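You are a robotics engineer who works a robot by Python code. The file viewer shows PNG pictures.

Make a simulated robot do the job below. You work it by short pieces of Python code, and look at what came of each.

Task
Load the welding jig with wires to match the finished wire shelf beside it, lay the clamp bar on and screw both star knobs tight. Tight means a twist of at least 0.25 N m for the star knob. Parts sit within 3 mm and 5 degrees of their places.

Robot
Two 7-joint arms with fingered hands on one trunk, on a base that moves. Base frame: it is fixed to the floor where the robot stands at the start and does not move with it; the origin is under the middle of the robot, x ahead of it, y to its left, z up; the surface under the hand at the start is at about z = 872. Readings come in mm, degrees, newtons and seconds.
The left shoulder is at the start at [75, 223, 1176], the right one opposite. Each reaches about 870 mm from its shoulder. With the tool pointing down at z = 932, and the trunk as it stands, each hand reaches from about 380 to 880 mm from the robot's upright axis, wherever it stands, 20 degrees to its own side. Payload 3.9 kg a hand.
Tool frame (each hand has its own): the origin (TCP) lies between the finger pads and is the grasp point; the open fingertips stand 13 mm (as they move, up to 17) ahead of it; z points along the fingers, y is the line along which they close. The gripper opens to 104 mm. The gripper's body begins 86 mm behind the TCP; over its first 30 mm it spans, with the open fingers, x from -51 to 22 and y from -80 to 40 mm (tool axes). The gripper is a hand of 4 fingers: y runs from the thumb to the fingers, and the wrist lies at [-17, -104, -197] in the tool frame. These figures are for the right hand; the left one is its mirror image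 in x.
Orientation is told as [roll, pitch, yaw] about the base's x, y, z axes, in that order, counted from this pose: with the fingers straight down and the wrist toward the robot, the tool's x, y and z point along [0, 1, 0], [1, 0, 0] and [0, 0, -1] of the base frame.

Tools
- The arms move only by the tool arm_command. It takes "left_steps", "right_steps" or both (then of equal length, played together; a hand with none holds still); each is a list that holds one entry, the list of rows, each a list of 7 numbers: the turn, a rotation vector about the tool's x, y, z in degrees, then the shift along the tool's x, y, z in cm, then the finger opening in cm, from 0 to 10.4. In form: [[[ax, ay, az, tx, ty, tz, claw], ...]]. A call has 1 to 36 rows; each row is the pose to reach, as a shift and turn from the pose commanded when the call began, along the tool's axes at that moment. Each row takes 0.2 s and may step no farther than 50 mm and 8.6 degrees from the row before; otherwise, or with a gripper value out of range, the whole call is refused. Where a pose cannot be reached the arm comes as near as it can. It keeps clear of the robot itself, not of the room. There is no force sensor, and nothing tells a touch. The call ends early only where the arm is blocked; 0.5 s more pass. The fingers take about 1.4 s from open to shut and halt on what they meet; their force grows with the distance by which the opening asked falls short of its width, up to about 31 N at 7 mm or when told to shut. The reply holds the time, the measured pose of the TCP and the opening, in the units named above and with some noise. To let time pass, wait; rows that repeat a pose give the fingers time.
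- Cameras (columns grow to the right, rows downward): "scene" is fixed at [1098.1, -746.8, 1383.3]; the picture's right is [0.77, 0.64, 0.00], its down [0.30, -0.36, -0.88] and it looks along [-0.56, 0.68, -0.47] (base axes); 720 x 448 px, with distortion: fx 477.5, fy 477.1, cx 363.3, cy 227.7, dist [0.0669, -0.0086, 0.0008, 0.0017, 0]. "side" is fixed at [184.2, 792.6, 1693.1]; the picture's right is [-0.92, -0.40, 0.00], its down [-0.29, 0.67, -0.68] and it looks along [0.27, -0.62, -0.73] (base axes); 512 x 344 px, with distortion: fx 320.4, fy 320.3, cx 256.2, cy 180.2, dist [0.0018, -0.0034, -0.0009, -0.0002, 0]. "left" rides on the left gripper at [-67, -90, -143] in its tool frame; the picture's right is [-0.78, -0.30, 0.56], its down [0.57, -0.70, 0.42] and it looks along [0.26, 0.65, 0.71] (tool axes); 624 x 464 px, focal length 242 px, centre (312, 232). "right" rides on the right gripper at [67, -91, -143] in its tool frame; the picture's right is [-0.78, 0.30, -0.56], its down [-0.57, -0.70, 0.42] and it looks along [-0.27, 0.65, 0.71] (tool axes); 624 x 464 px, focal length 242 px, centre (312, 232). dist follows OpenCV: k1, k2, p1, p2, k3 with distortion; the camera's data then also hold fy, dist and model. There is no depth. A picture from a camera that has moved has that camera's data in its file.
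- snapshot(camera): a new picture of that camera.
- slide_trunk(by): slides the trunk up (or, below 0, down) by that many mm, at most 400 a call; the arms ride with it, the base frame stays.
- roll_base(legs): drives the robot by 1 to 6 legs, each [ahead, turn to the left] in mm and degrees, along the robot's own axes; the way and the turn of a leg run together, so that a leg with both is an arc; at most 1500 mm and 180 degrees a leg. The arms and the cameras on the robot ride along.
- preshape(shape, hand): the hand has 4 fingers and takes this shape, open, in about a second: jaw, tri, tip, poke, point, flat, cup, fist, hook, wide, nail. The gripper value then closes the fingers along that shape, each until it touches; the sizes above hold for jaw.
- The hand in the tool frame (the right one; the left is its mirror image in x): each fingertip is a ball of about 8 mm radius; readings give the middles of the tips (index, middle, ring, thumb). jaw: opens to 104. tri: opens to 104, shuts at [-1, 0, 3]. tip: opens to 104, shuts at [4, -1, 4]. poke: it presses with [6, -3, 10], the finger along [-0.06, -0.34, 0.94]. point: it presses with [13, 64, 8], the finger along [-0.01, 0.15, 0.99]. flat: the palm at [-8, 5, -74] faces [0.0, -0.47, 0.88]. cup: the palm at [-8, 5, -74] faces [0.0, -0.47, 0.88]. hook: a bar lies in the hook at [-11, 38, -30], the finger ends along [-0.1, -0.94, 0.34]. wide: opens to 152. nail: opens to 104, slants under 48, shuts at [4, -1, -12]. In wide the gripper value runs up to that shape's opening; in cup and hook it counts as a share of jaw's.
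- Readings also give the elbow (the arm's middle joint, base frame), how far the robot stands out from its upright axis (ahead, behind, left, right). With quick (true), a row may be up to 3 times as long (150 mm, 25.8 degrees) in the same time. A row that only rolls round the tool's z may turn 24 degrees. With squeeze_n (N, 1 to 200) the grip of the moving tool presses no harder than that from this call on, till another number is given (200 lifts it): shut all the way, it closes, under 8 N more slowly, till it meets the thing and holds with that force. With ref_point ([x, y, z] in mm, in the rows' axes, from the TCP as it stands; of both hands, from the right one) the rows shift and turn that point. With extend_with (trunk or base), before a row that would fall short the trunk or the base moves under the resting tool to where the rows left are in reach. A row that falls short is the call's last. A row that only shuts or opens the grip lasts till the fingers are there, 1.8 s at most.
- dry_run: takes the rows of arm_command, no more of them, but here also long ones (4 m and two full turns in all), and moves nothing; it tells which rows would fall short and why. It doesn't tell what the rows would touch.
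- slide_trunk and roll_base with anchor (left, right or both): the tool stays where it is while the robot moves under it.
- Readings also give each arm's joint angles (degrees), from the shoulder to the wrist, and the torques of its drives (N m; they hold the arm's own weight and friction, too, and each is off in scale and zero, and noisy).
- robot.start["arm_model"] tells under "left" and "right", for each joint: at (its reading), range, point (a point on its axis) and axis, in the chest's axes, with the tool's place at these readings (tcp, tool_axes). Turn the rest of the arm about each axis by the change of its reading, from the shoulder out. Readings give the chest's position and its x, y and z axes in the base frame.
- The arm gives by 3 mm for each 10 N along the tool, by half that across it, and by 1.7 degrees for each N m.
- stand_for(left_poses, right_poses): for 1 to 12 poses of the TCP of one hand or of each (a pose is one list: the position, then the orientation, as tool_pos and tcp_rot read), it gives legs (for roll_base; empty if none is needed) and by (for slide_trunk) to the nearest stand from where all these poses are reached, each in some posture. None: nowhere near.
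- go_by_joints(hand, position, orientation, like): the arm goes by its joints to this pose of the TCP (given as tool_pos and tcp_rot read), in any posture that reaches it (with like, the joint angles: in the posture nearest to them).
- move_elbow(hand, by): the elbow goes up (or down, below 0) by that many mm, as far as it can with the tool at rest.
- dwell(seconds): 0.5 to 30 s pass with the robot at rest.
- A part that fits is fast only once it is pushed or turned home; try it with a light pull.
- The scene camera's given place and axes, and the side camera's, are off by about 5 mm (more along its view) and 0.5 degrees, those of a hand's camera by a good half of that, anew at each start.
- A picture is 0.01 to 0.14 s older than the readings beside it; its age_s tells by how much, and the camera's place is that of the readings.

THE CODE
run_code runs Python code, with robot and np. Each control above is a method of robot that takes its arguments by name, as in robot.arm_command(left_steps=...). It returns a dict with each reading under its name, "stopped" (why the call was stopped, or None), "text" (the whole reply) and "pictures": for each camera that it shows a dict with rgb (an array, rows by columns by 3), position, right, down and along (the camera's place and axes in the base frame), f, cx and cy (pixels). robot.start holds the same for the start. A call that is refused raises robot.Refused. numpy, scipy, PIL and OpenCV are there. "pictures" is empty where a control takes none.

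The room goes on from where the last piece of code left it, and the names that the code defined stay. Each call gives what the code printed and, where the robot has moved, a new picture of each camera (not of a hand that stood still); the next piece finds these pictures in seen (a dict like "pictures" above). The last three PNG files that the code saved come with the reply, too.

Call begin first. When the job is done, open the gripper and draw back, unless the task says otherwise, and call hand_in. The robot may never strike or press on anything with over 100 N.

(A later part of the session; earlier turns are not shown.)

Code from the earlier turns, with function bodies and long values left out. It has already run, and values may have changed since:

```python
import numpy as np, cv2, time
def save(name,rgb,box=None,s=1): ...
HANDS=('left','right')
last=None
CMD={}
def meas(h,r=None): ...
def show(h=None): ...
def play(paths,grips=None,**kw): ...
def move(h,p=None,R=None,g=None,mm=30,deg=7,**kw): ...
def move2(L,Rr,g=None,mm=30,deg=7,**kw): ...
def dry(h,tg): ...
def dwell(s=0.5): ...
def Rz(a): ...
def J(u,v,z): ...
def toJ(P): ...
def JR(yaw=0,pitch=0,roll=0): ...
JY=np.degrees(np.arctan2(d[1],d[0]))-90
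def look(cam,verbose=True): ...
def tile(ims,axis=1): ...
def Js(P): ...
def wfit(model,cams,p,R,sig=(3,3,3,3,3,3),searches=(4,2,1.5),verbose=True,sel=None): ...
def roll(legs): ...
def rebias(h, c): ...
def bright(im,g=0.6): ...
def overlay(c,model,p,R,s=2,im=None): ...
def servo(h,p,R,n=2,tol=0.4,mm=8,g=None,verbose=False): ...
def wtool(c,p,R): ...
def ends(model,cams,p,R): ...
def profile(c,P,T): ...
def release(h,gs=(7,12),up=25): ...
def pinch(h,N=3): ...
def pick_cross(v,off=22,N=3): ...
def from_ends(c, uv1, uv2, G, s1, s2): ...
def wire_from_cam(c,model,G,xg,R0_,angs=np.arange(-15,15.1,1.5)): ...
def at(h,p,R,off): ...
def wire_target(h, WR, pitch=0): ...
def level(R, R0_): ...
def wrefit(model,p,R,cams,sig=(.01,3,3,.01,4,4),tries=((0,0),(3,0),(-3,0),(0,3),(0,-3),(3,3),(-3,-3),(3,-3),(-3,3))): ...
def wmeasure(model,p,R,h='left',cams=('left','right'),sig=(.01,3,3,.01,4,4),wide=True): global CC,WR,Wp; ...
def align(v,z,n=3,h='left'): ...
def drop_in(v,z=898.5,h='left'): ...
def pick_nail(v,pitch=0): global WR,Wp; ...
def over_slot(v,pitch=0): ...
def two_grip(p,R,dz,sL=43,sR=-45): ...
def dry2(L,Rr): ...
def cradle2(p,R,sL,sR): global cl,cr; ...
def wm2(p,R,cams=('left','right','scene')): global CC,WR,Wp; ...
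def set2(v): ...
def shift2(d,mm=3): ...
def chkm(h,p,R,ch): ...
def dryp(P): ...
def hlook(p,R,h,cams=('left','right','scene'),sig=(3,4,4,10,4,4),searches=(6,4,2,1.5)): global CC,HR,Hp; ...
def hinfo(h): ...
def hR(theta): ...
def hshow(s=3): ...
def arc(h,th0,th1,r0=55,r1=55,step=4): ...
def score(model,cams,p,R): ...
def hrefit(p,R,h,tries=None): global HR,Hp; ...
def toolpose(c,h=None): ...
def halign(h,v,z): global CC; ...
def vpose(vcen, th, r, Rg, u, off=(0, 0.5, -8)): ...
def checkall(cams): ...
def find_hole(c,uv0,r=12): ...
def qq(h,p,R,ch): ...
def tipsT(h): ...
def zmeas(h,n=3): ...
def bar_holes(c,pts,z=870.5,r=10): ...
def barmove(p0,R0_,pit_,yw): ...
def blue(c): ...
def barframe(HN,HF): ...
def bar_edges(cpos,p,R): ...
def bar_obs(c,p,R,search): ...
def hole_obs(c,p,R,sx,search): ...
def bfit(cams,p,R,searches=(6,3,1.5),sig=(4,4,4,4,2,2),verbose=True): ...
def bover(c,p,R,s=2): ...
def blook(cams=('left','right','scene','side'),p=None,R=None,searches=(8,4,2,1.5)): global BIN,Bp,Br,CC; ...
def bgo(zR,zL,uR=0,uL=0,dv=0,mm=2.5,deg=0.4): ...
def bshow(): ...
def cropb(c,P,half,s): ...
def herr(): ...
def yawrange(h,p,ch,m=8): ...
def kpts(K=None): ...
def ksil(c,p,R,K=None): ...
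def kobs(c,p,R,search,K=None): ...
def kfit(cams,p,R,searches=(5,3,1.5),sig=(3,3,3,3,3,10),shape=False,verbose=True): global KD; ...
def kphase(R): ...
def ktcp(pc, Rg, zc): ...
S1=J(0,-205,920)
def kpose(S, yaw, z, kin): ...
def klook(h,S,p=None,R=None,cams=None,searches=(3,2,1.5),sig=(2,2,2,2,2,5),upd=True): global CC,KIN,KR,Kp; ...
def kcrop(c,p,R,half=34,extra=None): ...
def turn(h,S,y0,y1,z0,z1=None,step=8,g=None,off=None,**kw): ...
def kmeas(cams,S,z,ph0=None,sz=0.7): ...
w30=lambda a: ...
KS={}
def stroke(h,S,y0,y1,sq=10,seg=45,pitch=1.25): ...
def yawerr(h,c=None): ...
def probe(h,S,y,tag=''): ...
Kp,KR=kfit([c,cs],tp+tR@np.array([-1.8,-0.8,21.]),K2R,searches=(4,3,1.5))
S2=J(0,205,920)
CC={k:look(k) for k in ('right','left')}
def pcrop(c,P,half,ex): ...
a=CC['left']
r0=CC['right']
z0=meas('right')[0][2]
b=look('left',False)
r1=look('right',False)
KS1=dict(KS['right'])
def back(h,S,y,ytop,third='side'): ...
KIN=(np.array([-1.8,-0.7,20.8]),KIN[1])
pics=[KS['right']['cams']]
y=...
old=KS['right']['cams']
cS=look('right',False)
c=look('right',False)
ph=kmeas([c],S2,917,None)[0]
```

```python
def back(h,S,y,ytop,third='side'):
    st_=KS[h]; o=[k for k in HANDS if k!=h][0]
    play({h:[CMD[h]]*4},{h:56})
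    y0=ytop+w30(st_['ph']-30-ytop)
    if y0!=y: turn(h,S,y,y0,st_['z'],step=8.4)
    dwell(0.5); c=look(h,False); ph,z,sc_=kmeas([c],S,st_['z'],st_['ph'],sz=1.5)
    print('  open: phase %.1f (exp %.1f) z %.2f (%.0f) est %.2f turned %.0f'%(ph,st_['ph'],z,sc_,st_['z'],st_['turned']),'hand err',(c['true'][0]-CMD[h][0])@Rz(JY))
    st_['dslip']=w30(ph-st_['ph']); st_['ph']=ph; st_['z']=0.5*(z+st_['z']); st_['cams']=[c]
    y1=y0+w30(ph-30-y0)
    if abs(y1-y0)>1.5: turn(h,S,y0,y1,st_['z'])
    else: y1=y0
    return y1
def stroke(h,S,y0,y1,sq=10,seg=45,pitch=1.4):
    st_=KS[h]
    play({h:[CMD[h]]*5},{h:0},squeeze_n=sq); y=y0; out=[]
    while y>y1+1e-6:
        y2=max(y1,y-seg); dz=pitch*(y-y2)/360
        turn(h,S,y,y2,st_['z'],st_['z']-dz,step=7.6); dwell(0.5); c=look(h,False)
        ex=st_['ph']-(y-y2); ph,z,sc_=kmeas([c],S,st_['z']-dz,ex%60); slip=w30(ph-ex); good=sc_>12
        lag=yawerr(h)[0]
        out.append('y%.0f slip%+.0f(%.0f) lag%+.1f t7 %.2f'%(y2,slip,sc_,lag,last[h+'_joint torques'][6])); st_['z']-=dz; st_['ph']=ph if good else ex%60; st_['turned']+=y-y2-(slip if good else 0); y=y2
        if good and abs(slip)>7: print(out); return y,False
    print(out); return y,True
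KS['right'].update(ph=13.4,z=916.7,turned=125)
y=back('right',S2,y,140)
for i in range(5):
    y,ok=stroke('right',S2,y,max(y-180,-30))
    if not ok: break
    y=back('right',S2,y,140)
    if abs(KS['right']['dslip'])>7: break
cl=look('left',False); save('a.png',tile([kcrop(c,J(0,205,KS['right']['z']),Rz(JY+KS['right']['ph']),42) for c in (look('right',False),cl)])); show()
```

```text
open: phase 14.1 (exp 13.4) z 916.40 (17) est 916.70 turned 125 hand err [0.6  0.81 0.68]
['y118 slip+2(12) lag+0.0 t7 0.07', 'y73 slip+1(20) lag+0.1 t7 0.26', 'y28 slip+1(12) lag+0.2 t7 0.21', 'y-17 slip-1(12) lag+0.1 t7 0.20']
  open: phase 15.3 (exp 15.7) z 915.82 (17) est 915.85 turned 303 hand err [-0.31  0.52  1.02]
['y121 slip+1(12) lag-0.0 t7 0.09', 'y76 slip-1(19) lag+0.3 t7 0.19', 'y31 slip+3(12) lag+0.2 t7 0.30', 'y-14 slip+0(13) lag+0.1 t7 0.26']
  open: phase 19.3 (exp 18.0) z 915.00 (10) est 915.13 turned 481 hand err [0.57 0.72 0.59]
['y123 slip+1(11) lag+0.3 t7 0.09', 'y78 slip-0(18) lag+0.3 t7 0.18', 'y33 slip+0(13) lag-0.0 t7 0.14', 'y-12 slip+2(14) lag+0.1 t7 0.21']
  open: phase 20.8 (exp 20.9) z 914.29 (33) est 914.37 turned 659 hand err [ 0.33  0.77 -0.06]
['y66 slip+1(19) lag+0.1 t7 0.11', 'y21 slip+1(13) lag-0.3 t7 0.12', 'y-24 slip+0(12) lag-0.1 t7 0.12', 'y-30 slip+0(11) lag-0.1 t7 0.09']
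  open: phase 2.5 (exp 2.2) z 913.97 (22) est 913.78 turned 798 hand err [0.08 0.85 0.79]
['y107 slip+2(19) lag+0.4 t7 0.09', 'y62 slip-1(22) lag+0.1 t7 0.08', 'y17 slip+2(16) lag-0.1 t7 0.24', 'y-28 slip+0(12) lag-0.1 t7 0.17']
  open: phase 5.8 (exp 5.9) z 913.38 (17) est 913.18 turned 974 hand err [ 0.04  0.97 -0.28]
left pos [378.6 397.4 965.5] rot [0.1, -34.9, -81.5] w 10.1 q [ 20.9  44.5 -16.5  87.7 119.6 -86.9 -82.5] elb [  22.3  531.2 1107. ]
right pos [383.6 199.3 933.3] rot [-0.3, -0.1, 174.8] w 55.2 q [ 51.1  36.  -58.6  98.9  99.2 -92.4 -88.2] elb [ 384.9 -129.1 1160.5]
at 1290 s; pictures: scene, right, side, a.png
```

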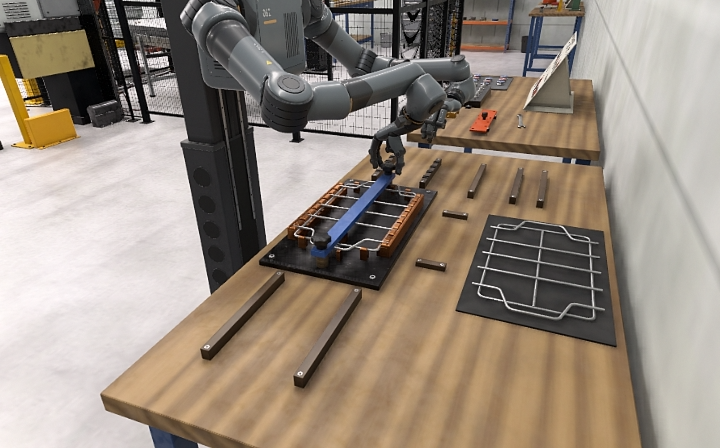

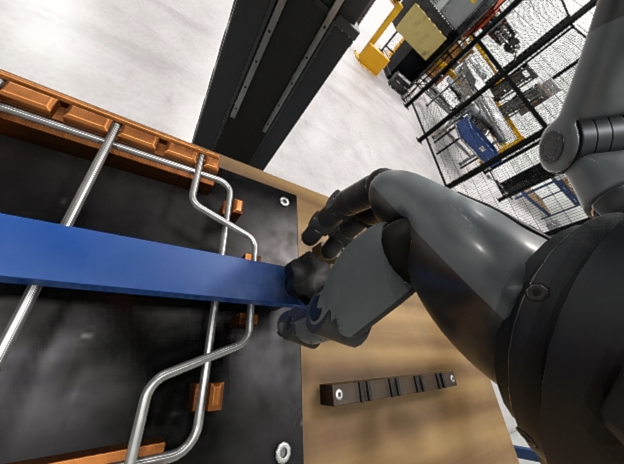

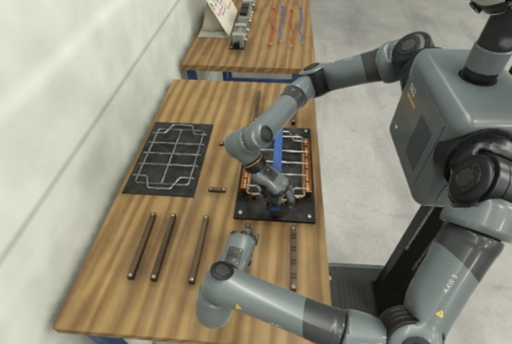

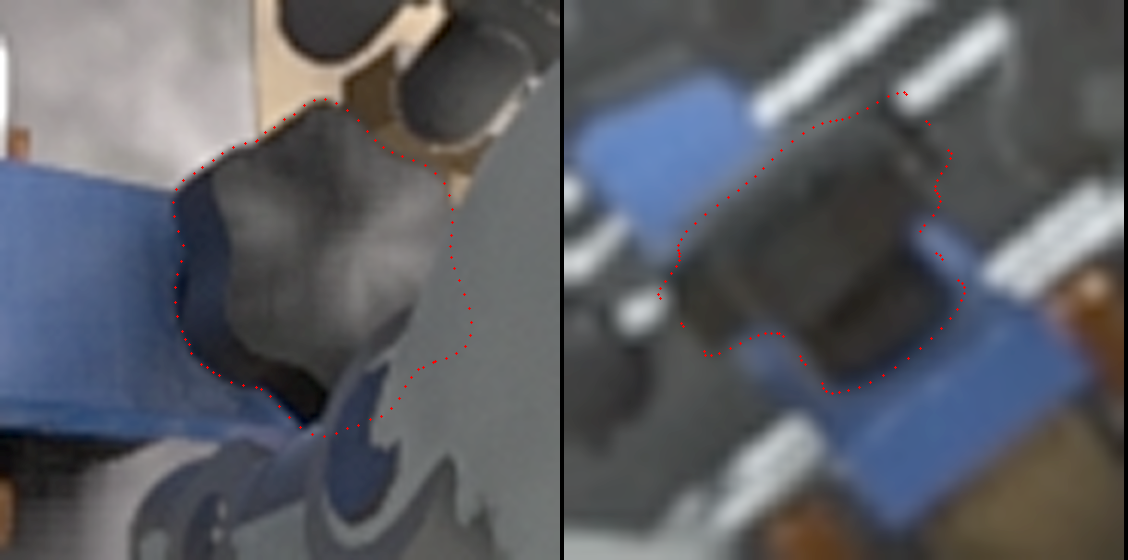

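```python
for i in range(5):
    y,ok=stroke('right',S2,y,max(y-180,-30))
    if not ok: break
    y=back('right',S2,y,130)
    if abs(KS['right']['dslip'])>7: break
print(y,ok,KS['right']['z'],KS['right']['turned'])
cl=look('left',False); save('a.png',tile([kcrop(c,J(0,205,KS['right']['z']),Rz(JY+KS['right']['ph']),42) for c in (look('right',False),cl)])); show()
```

```text
['y111 slip+2(17) lag-0.1 t7 0.08', 'y66 slip+0(19) lag+0.0 t7 0.23', 'y21 slip+1(13) lag-0.1 t7 0.28', 'y-24 slip+2(12) lag+0.3 t7 0.18']
  open: phase 8.1 (exp 10.0) z 912.61 (29) est 912.58 turned 1150 hand err [0.43 0.49 0.78]
['y53 slip+3(21) lag+0.3 t7 0.15', 'y8 slip-1(17) lag-0.3 t7 0.17', 'y-30 slip-1(11) lag-0.3 t7 0.08']
  open: phase 2.8 (exp 2.8) z 912.23 (21) est 912.10 turned 1275 hand err [-0.22  1.41  0.28]
['y108 slip+2(15) lag-0.0 t7 0.20', 'y63 slip-1(18) lag-0.1 t7 0.21', 'y18 slip+1(12) lag+0.2 t7 0.18', 'y-27 slip+1(13) lag-0.0 t7 0.21']
  open: phase 5.9 (exp 6.0) z 911.54 (17) est 911.46 turned 1452 hand err [0.2  1.38 0.7 ]
['y111 slip+10(16) lag+0.5 t7 0.29']
110.95764330610831 False 911.3251325644403 1486.8994081991814
left pos [380.2 397.  965.7] rot [0.2, -34.9, -81.4] w 10.1 q [ 20.9  44.6 -16.4  87.9 119.7 -86.9 -82.3] elb [  21.3  534.2 1108. ]
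right pos [382.8 201.  931.4] rot [-0.1, -0.3, 130.3] w 30.2 q [ 43.7  49.8 -58.8 115.3  89.5 -64.1 -49. ] elb [ 365.5 -205.4 1164.8]
at 1345 s; pictures: scene, right, side, a.png
```

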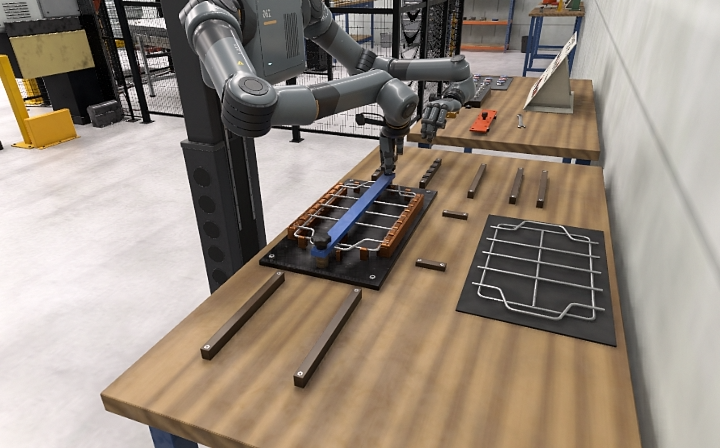

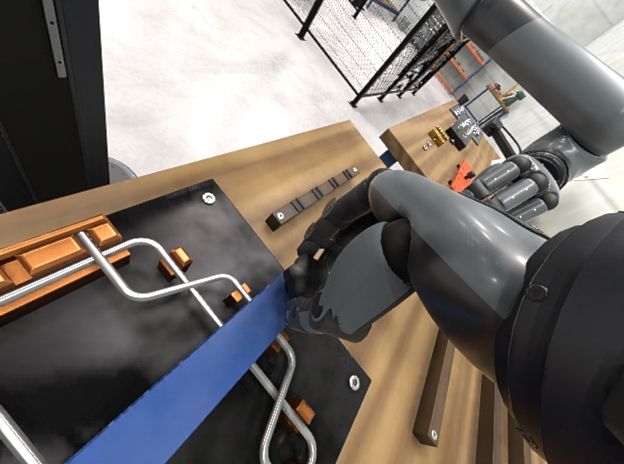

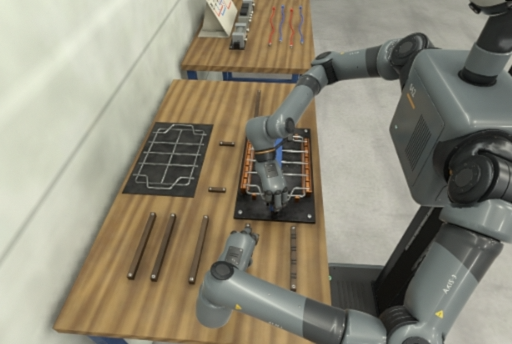

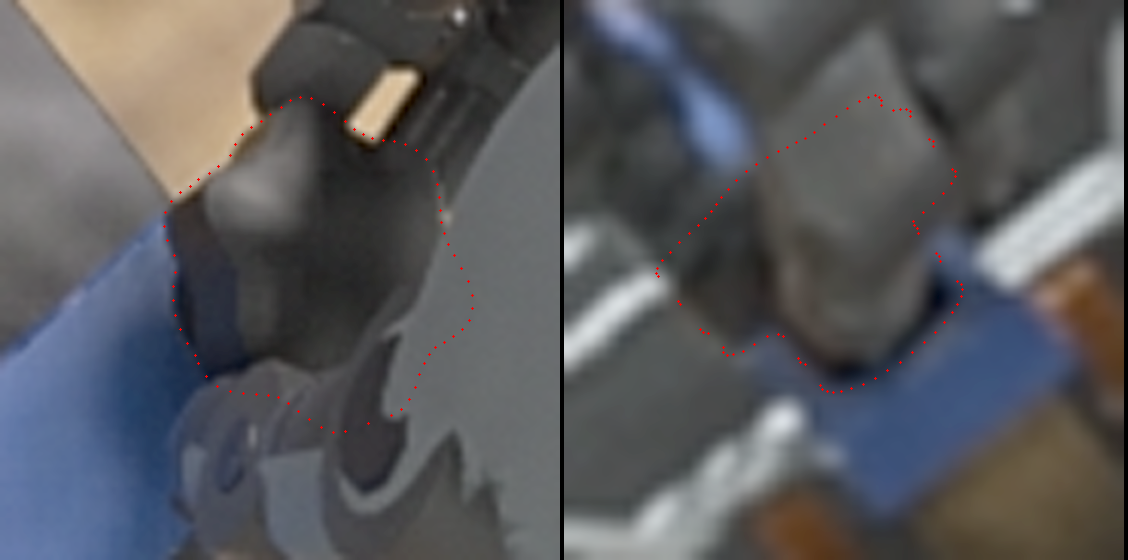

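```python
y=back('right',S2,y,115); print(y); z=KS['right']['z']; phs=KS['right']['ph']
turn('right',S2,y,y+6,z); turn('right',S2,y+6,y,z); probe('right',S2,y,'free')
play({'right':[CMD['right']]*5},{'right':0},squeeze_n=22); a0=probe('right',S2,y,'shut')
tot=0
for k in range(12):
    turn('right',S2,y,y-6,z,step=3); y-=6; p0_=KS['right']['ph']; a=probe('right',S2,y); tot+=w30(KS['right']['ph']-p0_)
    if 0.5*(a[0]+a[1])>1.0 or last['right_joint torques'][6]>0.52: break
print('knob turned',tot)
play({'right':[CMD['right']]*4},{'right':56}); a=probe('right',S2,y,'open')
turn('right',S2,y,y+8,z); turn('right',S2,y+8,y,z,step=3); a=probe('right',S2,y,'free')
```

```text
open: phase 32.5 (exp 31.3) z 911.50 (23) est 911.33 turned 1487 hand err [-0.44  2.    0.03]
121.27483636214355
free y121 phase 32.5 (22) d-0.0 lag 0.24 0.23 w 56.1 [ 8.87  2.2  10.29  4.33  0.    0.35  0.05] 3
shut y121 phase 32.2 (10) d-0.3 lag 0.24 0.21 w 29.2 [ 9.67  2.31 11.84  4.47 -0.11  0.56  0.07] 3
 y115 phase 31.4 (13) d-0.8 lag 0.44 0.44 w 28.7 [10.05  1.24 13.07  4.72 -0.37  1.14  0.11] 4
 y109 phase 24.6 (16) d-6.8 lag 0.44 0.31 w 28.5 [ 9.3   1.36 11.79  4.86 -0.03  0.78  0.22] 5
 y103 phase 16.3 (12) d-8.3 lag 0.54 0.49 w 28.5 [ 9.21  2.21 11.95  4.85 -0.22  0.88  0.38] 5
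 y97 phase 13.3 (13) d-3.0 lag 0.54 0.46 w 28.5 [ 8.35  1.35 10.85  5.03 -0.15  0.83  0.36] 7
 y91 phase 8.2 (16) d-5.0 lag 0.54 0.55 w 28.5 [ 7.51  2.02 10.04  5.86 -0.06  0.56  0.52] 6
 y85 phase 2.7 (17) d-5.5 lag 0.54 0.46 w 28.3 [ 7.68  1.19 10.56  6.82 -0.22  1.63  0.47] 4
 y79 phase 58.2 (15) d-4.5 lag 0.54 0.58 w 28.2 [ 8.21  1.04 10.25  7.07 -0.4   1.74  0.51] 7
 y73 phase 55.5 (17) d-2.8 lag 0.84 0.79 w 27.7 [ 7.5   1.2  10.45  7.62 -0.48  1.76  0.53] 7
knob turned -36.71571704261607
open y73 phase 55.6 (31) d+0.2 lag 0.24 0.21 w 55.0 [ 7.14  2.49  9.24  5.98 -0.71  0.86  0.08] 7
free y73 phase 55.5 (31) d-0.1 lag -0.06 -0.05 w 55.0 [ 6.63  1.87  9.05  6.04 -0.61  0.86  0.14] 7
at 1369 s; pictures: scene, right, side
```

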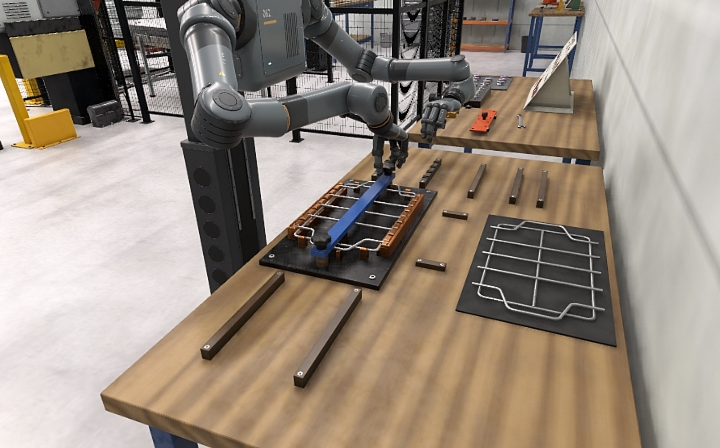

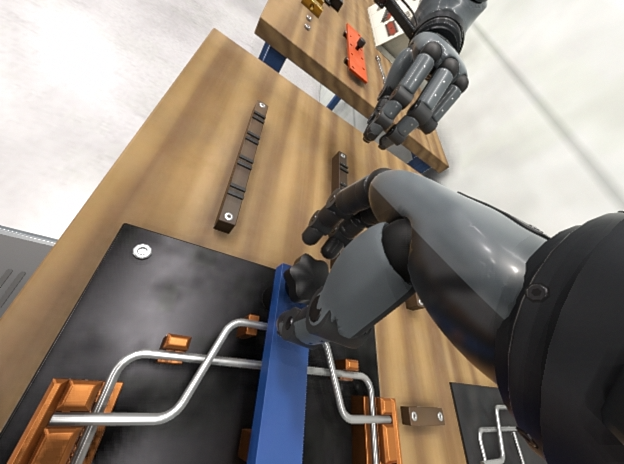

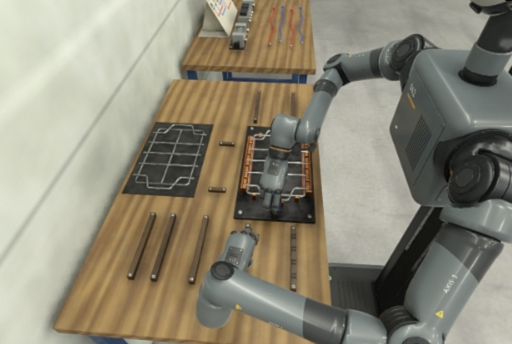

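```python
def snug(S,y,extra=10,sq=25):
    z=KS['right']['z']; f=[]
    turn('right',S,y,y+6,z); turn('right',S,y+6,y,z,step=3); a=probe('right',S,y,'free'); phs=KS['right']['ph']
    play({'right':[CMD['right']]*5},{'right':0},squeeze_n=sq); probe('right',S,y,'shut')
    for k in range(8):
        turn('right',S,y,y-5,z,step=2.5); y-=5; a=probe('right',S,y)
        if w30(KS['right']['ph']-phs)<-extra or 0.5*(a[0]+a[1])>1.3: break
    play({'right':[CMD['right']]*4},{'right':56}); a=probe('right',S,y,'open')
    turn('right',S,y,y+8,z); turn('right',S,y+8,y,z,step=3); a=probe('right',S,y,'free'); print('turned',w30(KS['right']['ph']-phs))
    return y
y=back('right',S2,y,85); y=snug(S2,y)
KS2=dict(KS['right'])
```

```text
open: phase 55.3 (exp 55.5) z 911.70 (28) est 911.41 turned 1487 hand err [-0.08  1.63  0.9 ]
free y85 phase 55.3 (29) d+0.0 lag -0.08 -0.09 w 55.0 [ 7.67  2.62  9.86  5.12 -0.42  0.77  0.08] 4
shut y85 phase 54.6 (17) d-0.8 lag -0.08 -0.14 w 28.6 [ 7.26  2.73 10.05  4.39 -0.7   0.47  0.04] 4
 y80 phase 54.3 (14) d-0.3 lag 0.42 0.39 w 25.1 [ 7.9   2.32 10.18  4.12 -1.06  0.41  0.18] 7
 y75 phase 53.3 (15) d-1.0 lag 0.72 0.69 w 24.5 [ 7.82  3.26 10.71  3.61 -1.08  0.79  0.25] 7
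 y70 phase 46.9 (15) d-6.3 lag 0.72 0.66 w 24.4 [ 7.02  2.86 10.33  4.23 -1.18  0.35  0.43] 6
 y65 phase 43.2 (19) d-3.7 lag 0.92 0.88 w 24.4 [ 7.09  2.65 10.96  4.51 -1.39  0.53  0.36] 6
open y65 phase 44.2 (33) d+1.0 lag 0.02 0.04 w 55.7 [ 6.17  1.76  8.88  5.89 -0.77  0.83  0.08] 6
free y65 phase 44.0 (31) d-0.2 lag 0.22 0.21 w 55.7 [ 6.48  2.44  8.74  6.39 -0.76  0.84  0.09] 6
turned -11.286254179060819
at 1386 s; pictures: scene, right, side
```

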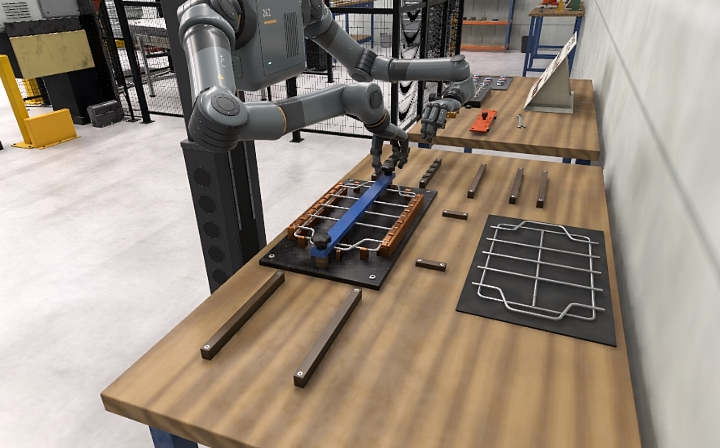

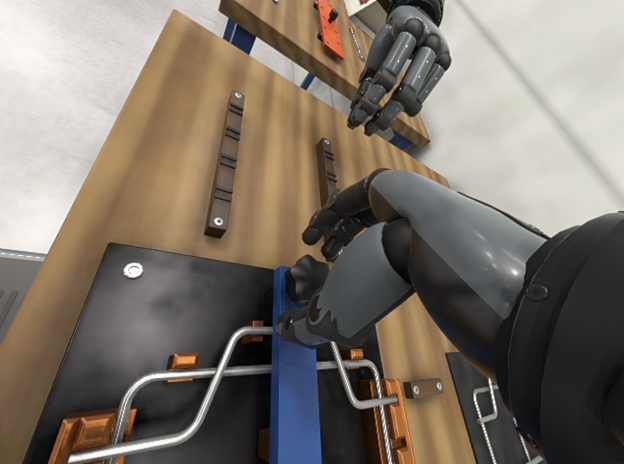

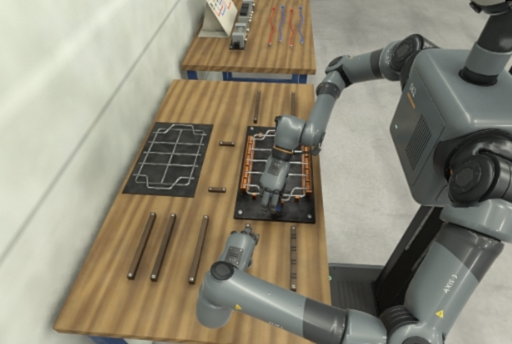

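```python
move('right',CMD['right'][0]+[0,0,50],mm=8)
KS['right']=dict(KS1); z=KS['right']['z']; y=50.7
tg=[kpose(S1,y,z+55,KIN),kpose(S1,y,z,KIN),kpose(S1,y-40,z,KIN)]
print(dry('right',tg))
move('right',*tg[0],mm=25); dwell(0.6); c=look('right'); rebias('right',c)
print(kmeas([c,look('scene',False)],S1,z,KS['right']['ph'],sz=1.5))
c=servo('right',*kpose(S1,y,z+22,KIN),n=2,mm=8); rebias('right',c)
move('right',*tg[1],mm=5)
y=back('right',S1,y,50); y=snug(S1,y,extra=5)
KS1=dict(KS['right'])
```

```text
every row is in reach
right fingertips at the last pose, as now bent (base frame): [[543.0, -158.0, 928.0], [554.0, -176.0, 928.0], [526.0, -214.0, 986.0], [486.0, -203.0, 929.0]]
img 721 right screws ['B', 'C', 'D', 'r0', 'r1', 'r4', 's0', 's1', 'f0', 'f1'] corr [-0.35 -0.1  -1.13  0.03  0.08 -0.  ] true-cmd(J) [-0.47  0.88 -1.92] [ 0.26 -0.02  0.01]
(np.float64(19.496393314409424), np.float64(911.0811264125524), np.float64(74.74781428213853))
servo right err J [ 0.07 -0.63  0.16] rot [-0.    0.15 -0.04] screws 7
  open: phase 19.1 (exp 20.7) z 911.39 (30) est 912.07 turned 1499 hand err [-0.18  0.41  0.18]
free y49 phase 18.7 (25) d-0.4 lag 0.22 0.14 w 55.7 [ 4.33  8.7   8.88 -1.85 -0.01  0.19  0.06] 6
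shut y49 phase 19.3 (19) d+0.5 lag 0.02 0.06 w 29.6 [ 4.73  8.94 10.   -2.65 -0.05  0.44  0.04] 6
 y44 phase 19.0 (19) d-0.3 lag 0.22 0.22 w 26.6 [ 5.41  8.63 10.78 -4.12 -0.3   1.47  0.13] 6
 y39 phase 19.0 (19) d+0.1 lag 0.92 0.87 w 26.0 [ 5.53  8.2  10.77 -3.99  0.04  1.4   0.41] 5
 y34 phase 19.0 (22) d+0.0 lag 1.02 0.98 w 26.0 [ 5.42  7.86 10.33 -2.16  0.24  1.28  0.55] 5
 y29 phase 15.7 (23) d-3.4 lag 1.02 0.92 w 26.0 [ 4.39  8.43  9.93 -2.1  -0.03  1.68  0.63] 6
 y24 phase 12.9 (18) d-2.8 lag 0.92 0.88 w 25.6 [3.61 6.95 8.22 0.81 0.13 1.39 0.72] 7
open y24 phase 12.7 (24) d-0.2 lag 0.12 0.10 w 54.7 [ 3.51  7.86  8.07 -1.64 -0.42  0.82  0.06] 7
free y24 phase 13.1 (23) d+0.4 lag 0.32 0.20 w 54.7 [ 3.89  7.9   7.74 -1.7  -0.36  0.82  0.08] 7
turned -5.5931193357444755
at 1415 s; pictures: scene, right, side
```

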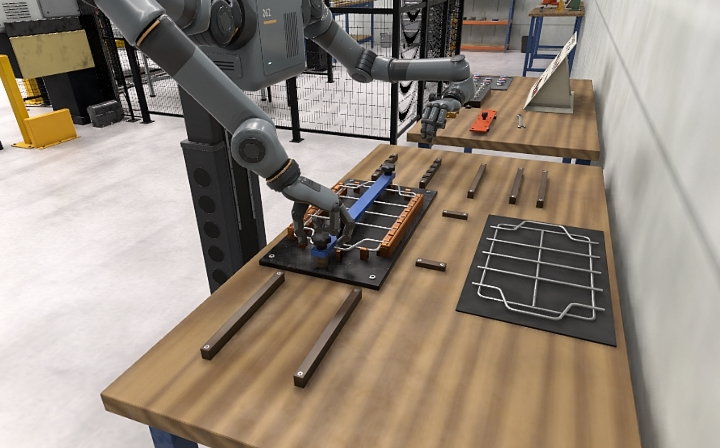

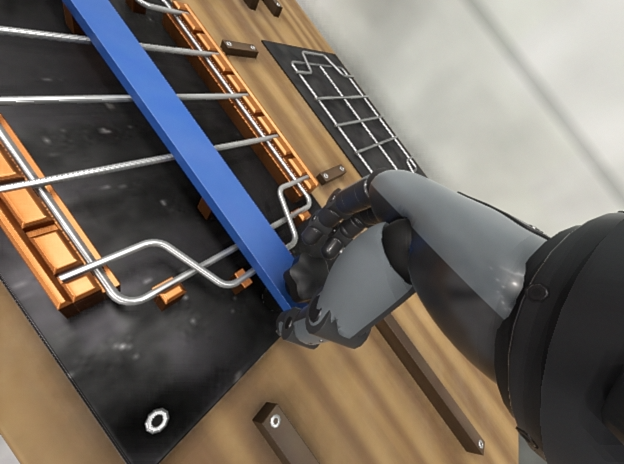

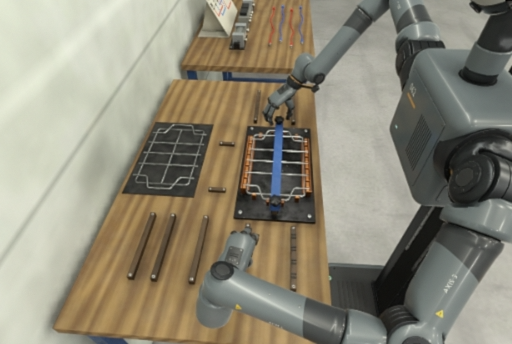

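```python
move('right',CMD['right'][0]+[0,0,50],mm=8)
move('right',J(90,-170,1020),JR(45,0,0),mm=20)
move('left',J(60,420,1010),JR(-80,-15,0),mm=15)
move('left',J(70,230,1010),JR(-45,0,0),mm=25); dwell(0.8)
CC={k:look(k,False) for k in ('right','left','scene','side')}; cams=list(CC.values())
o=checkall(cams)
Bp,Br=bfit(cams,J(0,0,911),Rz(JY+90),searches=(3,2,1.5),sig=(2,2,2,1,1,1))
for S,ph in ((S1,13),(S2,44)): kfit(cams[:3],np.array([S[0],S[1],911.3]),Rz(JY+ph),sig=(1,1,1.5,1,1,8),searches=(2.5,1.5))
save('a.png',cv2.resize(bright(CC['right']['rgb']),None,fx=2,fy=2,interpolation=cv2.INTER_CUBIC)); save('b.png',cv2.resize(bright(CC['left']['rgb']),None,fx=2,fy=2,interpolation=cv2.INTER_CUBIC))
```

```text
handle J [ -0.05 119.87 896.78] rot [ 179.76    0.05 -179.98] dx [-0.05 -0.13 -0.22  0.24 -0.05  0.02] sd [0.26 0.25 0.39 0.72 0.26 0.22] {735: (55, -0.22, 0.22), 736: (60, 0.11, 0.18), 737: (28, 0.3, 0.32), 738: (37, -0.34, 0.66)}
handle J [   0.44 -120.2   896.72] rot [   0.28   -0.   -179.91] dx [ 0.44 -0.2  -0.28 -0.28  0.    0.09] sd [0.25 0.25 0.35 0.65 0.23 0.22] {735: (56, -0.02, 0.22), 736: (60, 0.18, 0.21), 737: (53, 0.04, 0.38), 738: (54, -0.21, 0.46)}
cross J [ -0.   -60.75 896.79] rot [-0.    0.04  0.01] dx [-0.   -0.75 -0.21 -0.    0.04  0.01] sd [3.   0.23 0.26 3.   0.23 0.22] {735: (39, 0.2, 0.2), 736: (43, -0.16, 0.16), 737: (42, -0.3, 0.4), 738: (7, 0.7, 0.7)}
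cross J [ -0.    -0.66 896.78] rot [-0.    0.09 -0.02] dx [-0.   -0.66 -0.22 -0.    0.09 -0.02] sd [3.   0.24 0.25 3.   0.23 0.23] {735: (38, 0.12, 0.14), 736: (43, -0.1, 0.1), 737: (42, -0.38, 0.45)}
cross J [  0.    59.43 896.75] rot [0.   0.07 0.04] dx [ 0.   -0.57 -0.25 -0.    0.07  0.04] sd [3.   0.24 0.26 3.   0.23 0.22] {735: (39, 0.12, 0.13), 736: (43, -0.1, 0.1), 737: (38, -0.33, 0.41)}
frame J [  0.22  -0.44 892.  ] rot [-0.01 -0.1  -0.07] dx [ 0.22 -0.44  0.   -0.01 -0.1  -0.07] sd [0.2  0.22 0.22 0.1  0.21 0.11] {735: (85, -0.09, 0.23), 736: (123, -0.0, 0.3), 737: (100, 0.01, 0.53), 738: (61, -0.09, 0.32)}
bar holes [  -0.54 -204.68  910.76] [  0.31 205.32 911.71] roll -0.1 [(138, -0.08, 0.13, []), (114, -0.03, 0.17, []), (109, 0.21, 0.22, []), (79, -0.13, 0.15, [])]
knob base [   0.45 -205.6   911.16] tilt [-0.2 -0.1] phase 13.4 [(53, 0.0, 0.11), (53, -0.06, 0.14)] 
knob base [  0.49 205.01 911.1 ] tilt [-0.1 -0.1] phase 45.0 [(57, 0.07, 0.14), (58, 0.07, 0.14), (11, -0.14, 0.14)]
at 1423 s; pictures: scene, right, left, side, a.png, b.png
```

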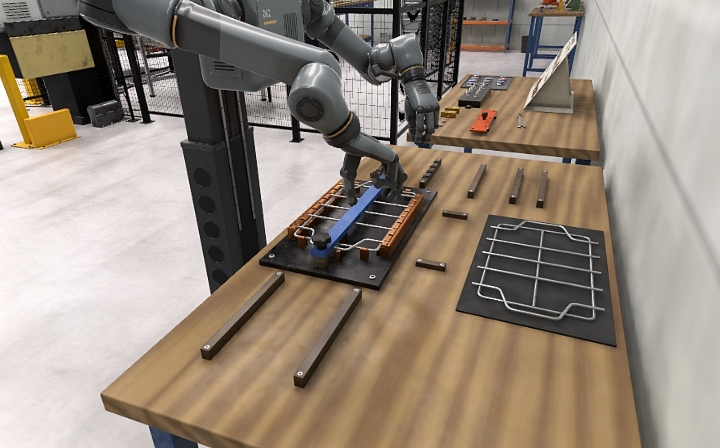

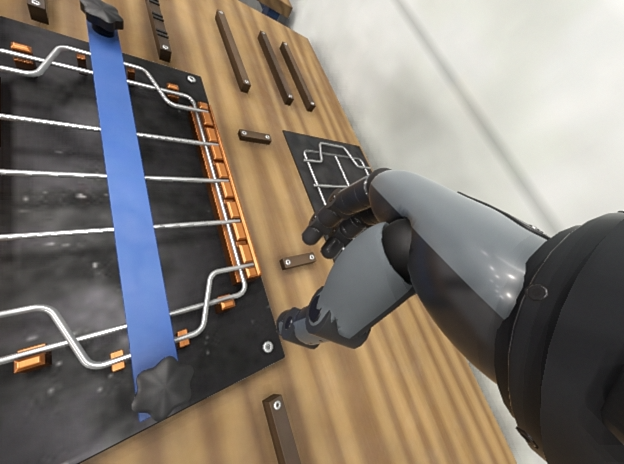

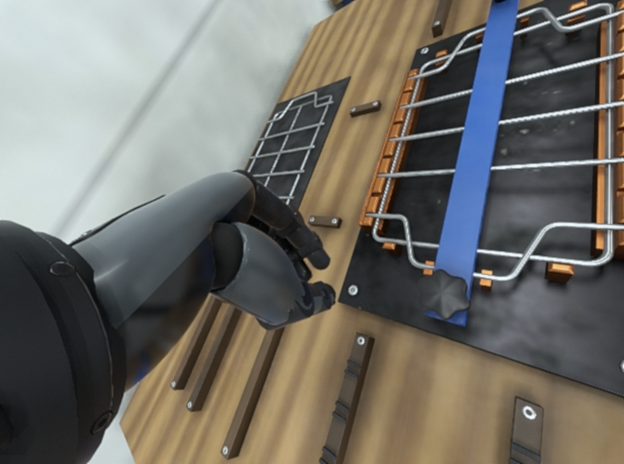

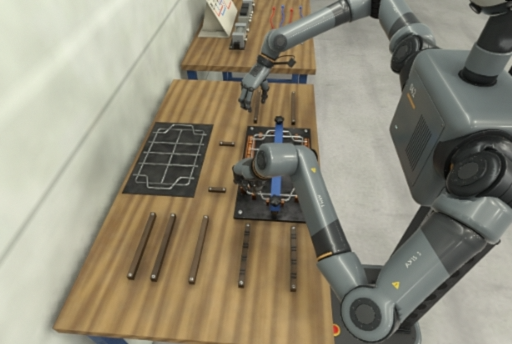

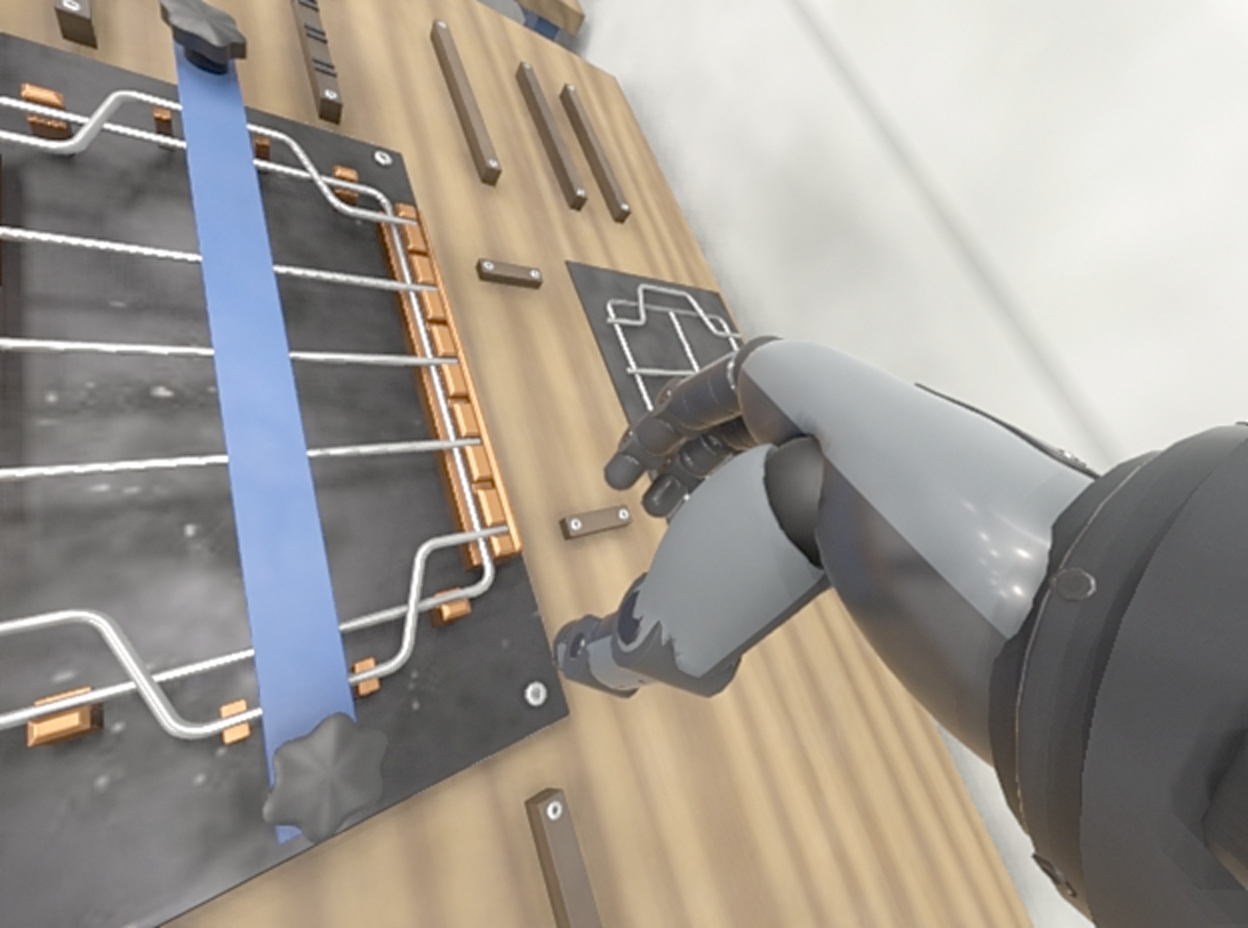

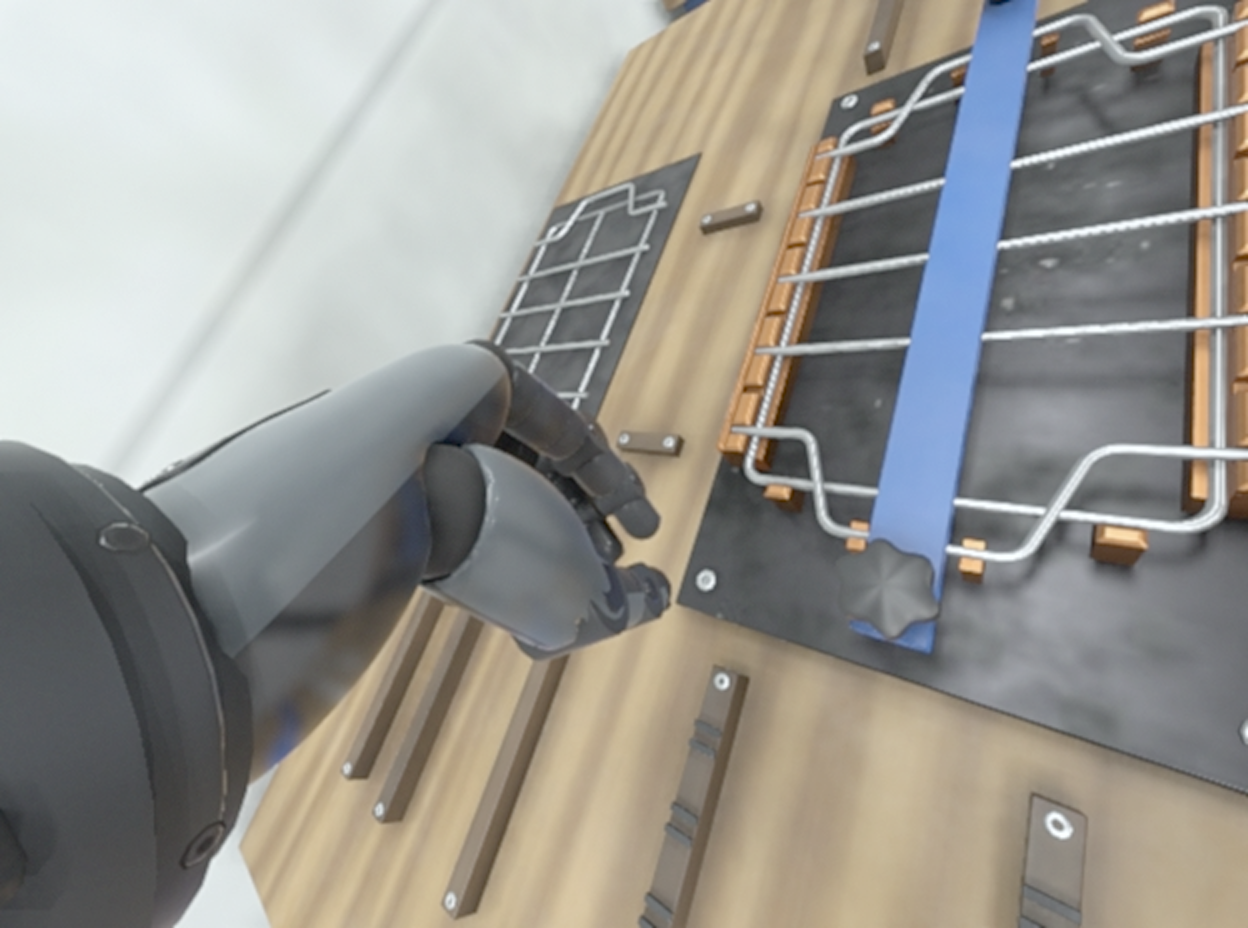

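```python
move2((J(70,330,1020),JR(-20,0,0)),(J(70,-40,1010),JR(10,0,0)),mm=20)
play({h:[CMD[h]]*4 for h in HANDS},{'left':104,'right':104})
roll([[-170,0]]); dwell(0.8)
CC={k:look(k,False) for k in ('right','left','scene','side')}
cams=[CC['right'],CC['left']]
Sp,SR=wfit('spine',cams,J(0,0,892),Rz(JY+90),searches=(3,2,1.5))
try: ends('spine',cams,Sp,SR)
except Exception as e: print(e)
save('a.png',overlay(CC['right'],'spine',Sp,SR,2)); save('b.png',overlay(CC['left'],'spine',Sp,SR,2)); show()
```

```text
left meas-cmd [ 0.13  0.98  0.4   0.1  -0.    0.04]
right meas-cmd [-0.43  2.28  0.    0.18 -0.13  0.04]
stand [-598.57  220.96    1.04] z 1290.3
no obs
  ends (id,side,shift,contrast,w) []
left pos [ 252.4  284.6 1020.6] rot [0.0, 0.1, -0.9] w 103.2 q [ 22.8  46.7 -39.7 131.6  28.2 -80.1  43. ] elb [-134.7  477.2 1106.6]
right pos [ 373.3  -64.1 1010.5] rot [0.1, -0.1, 29.1] w 95.6 q [ 21.9  95.  -46.4 135.1  40.7 -44.3  62.2] elb [ 108.  -412.1 1307.2]
at 1434 s; pictures: scene, right, left, side, a.png, b.png
```

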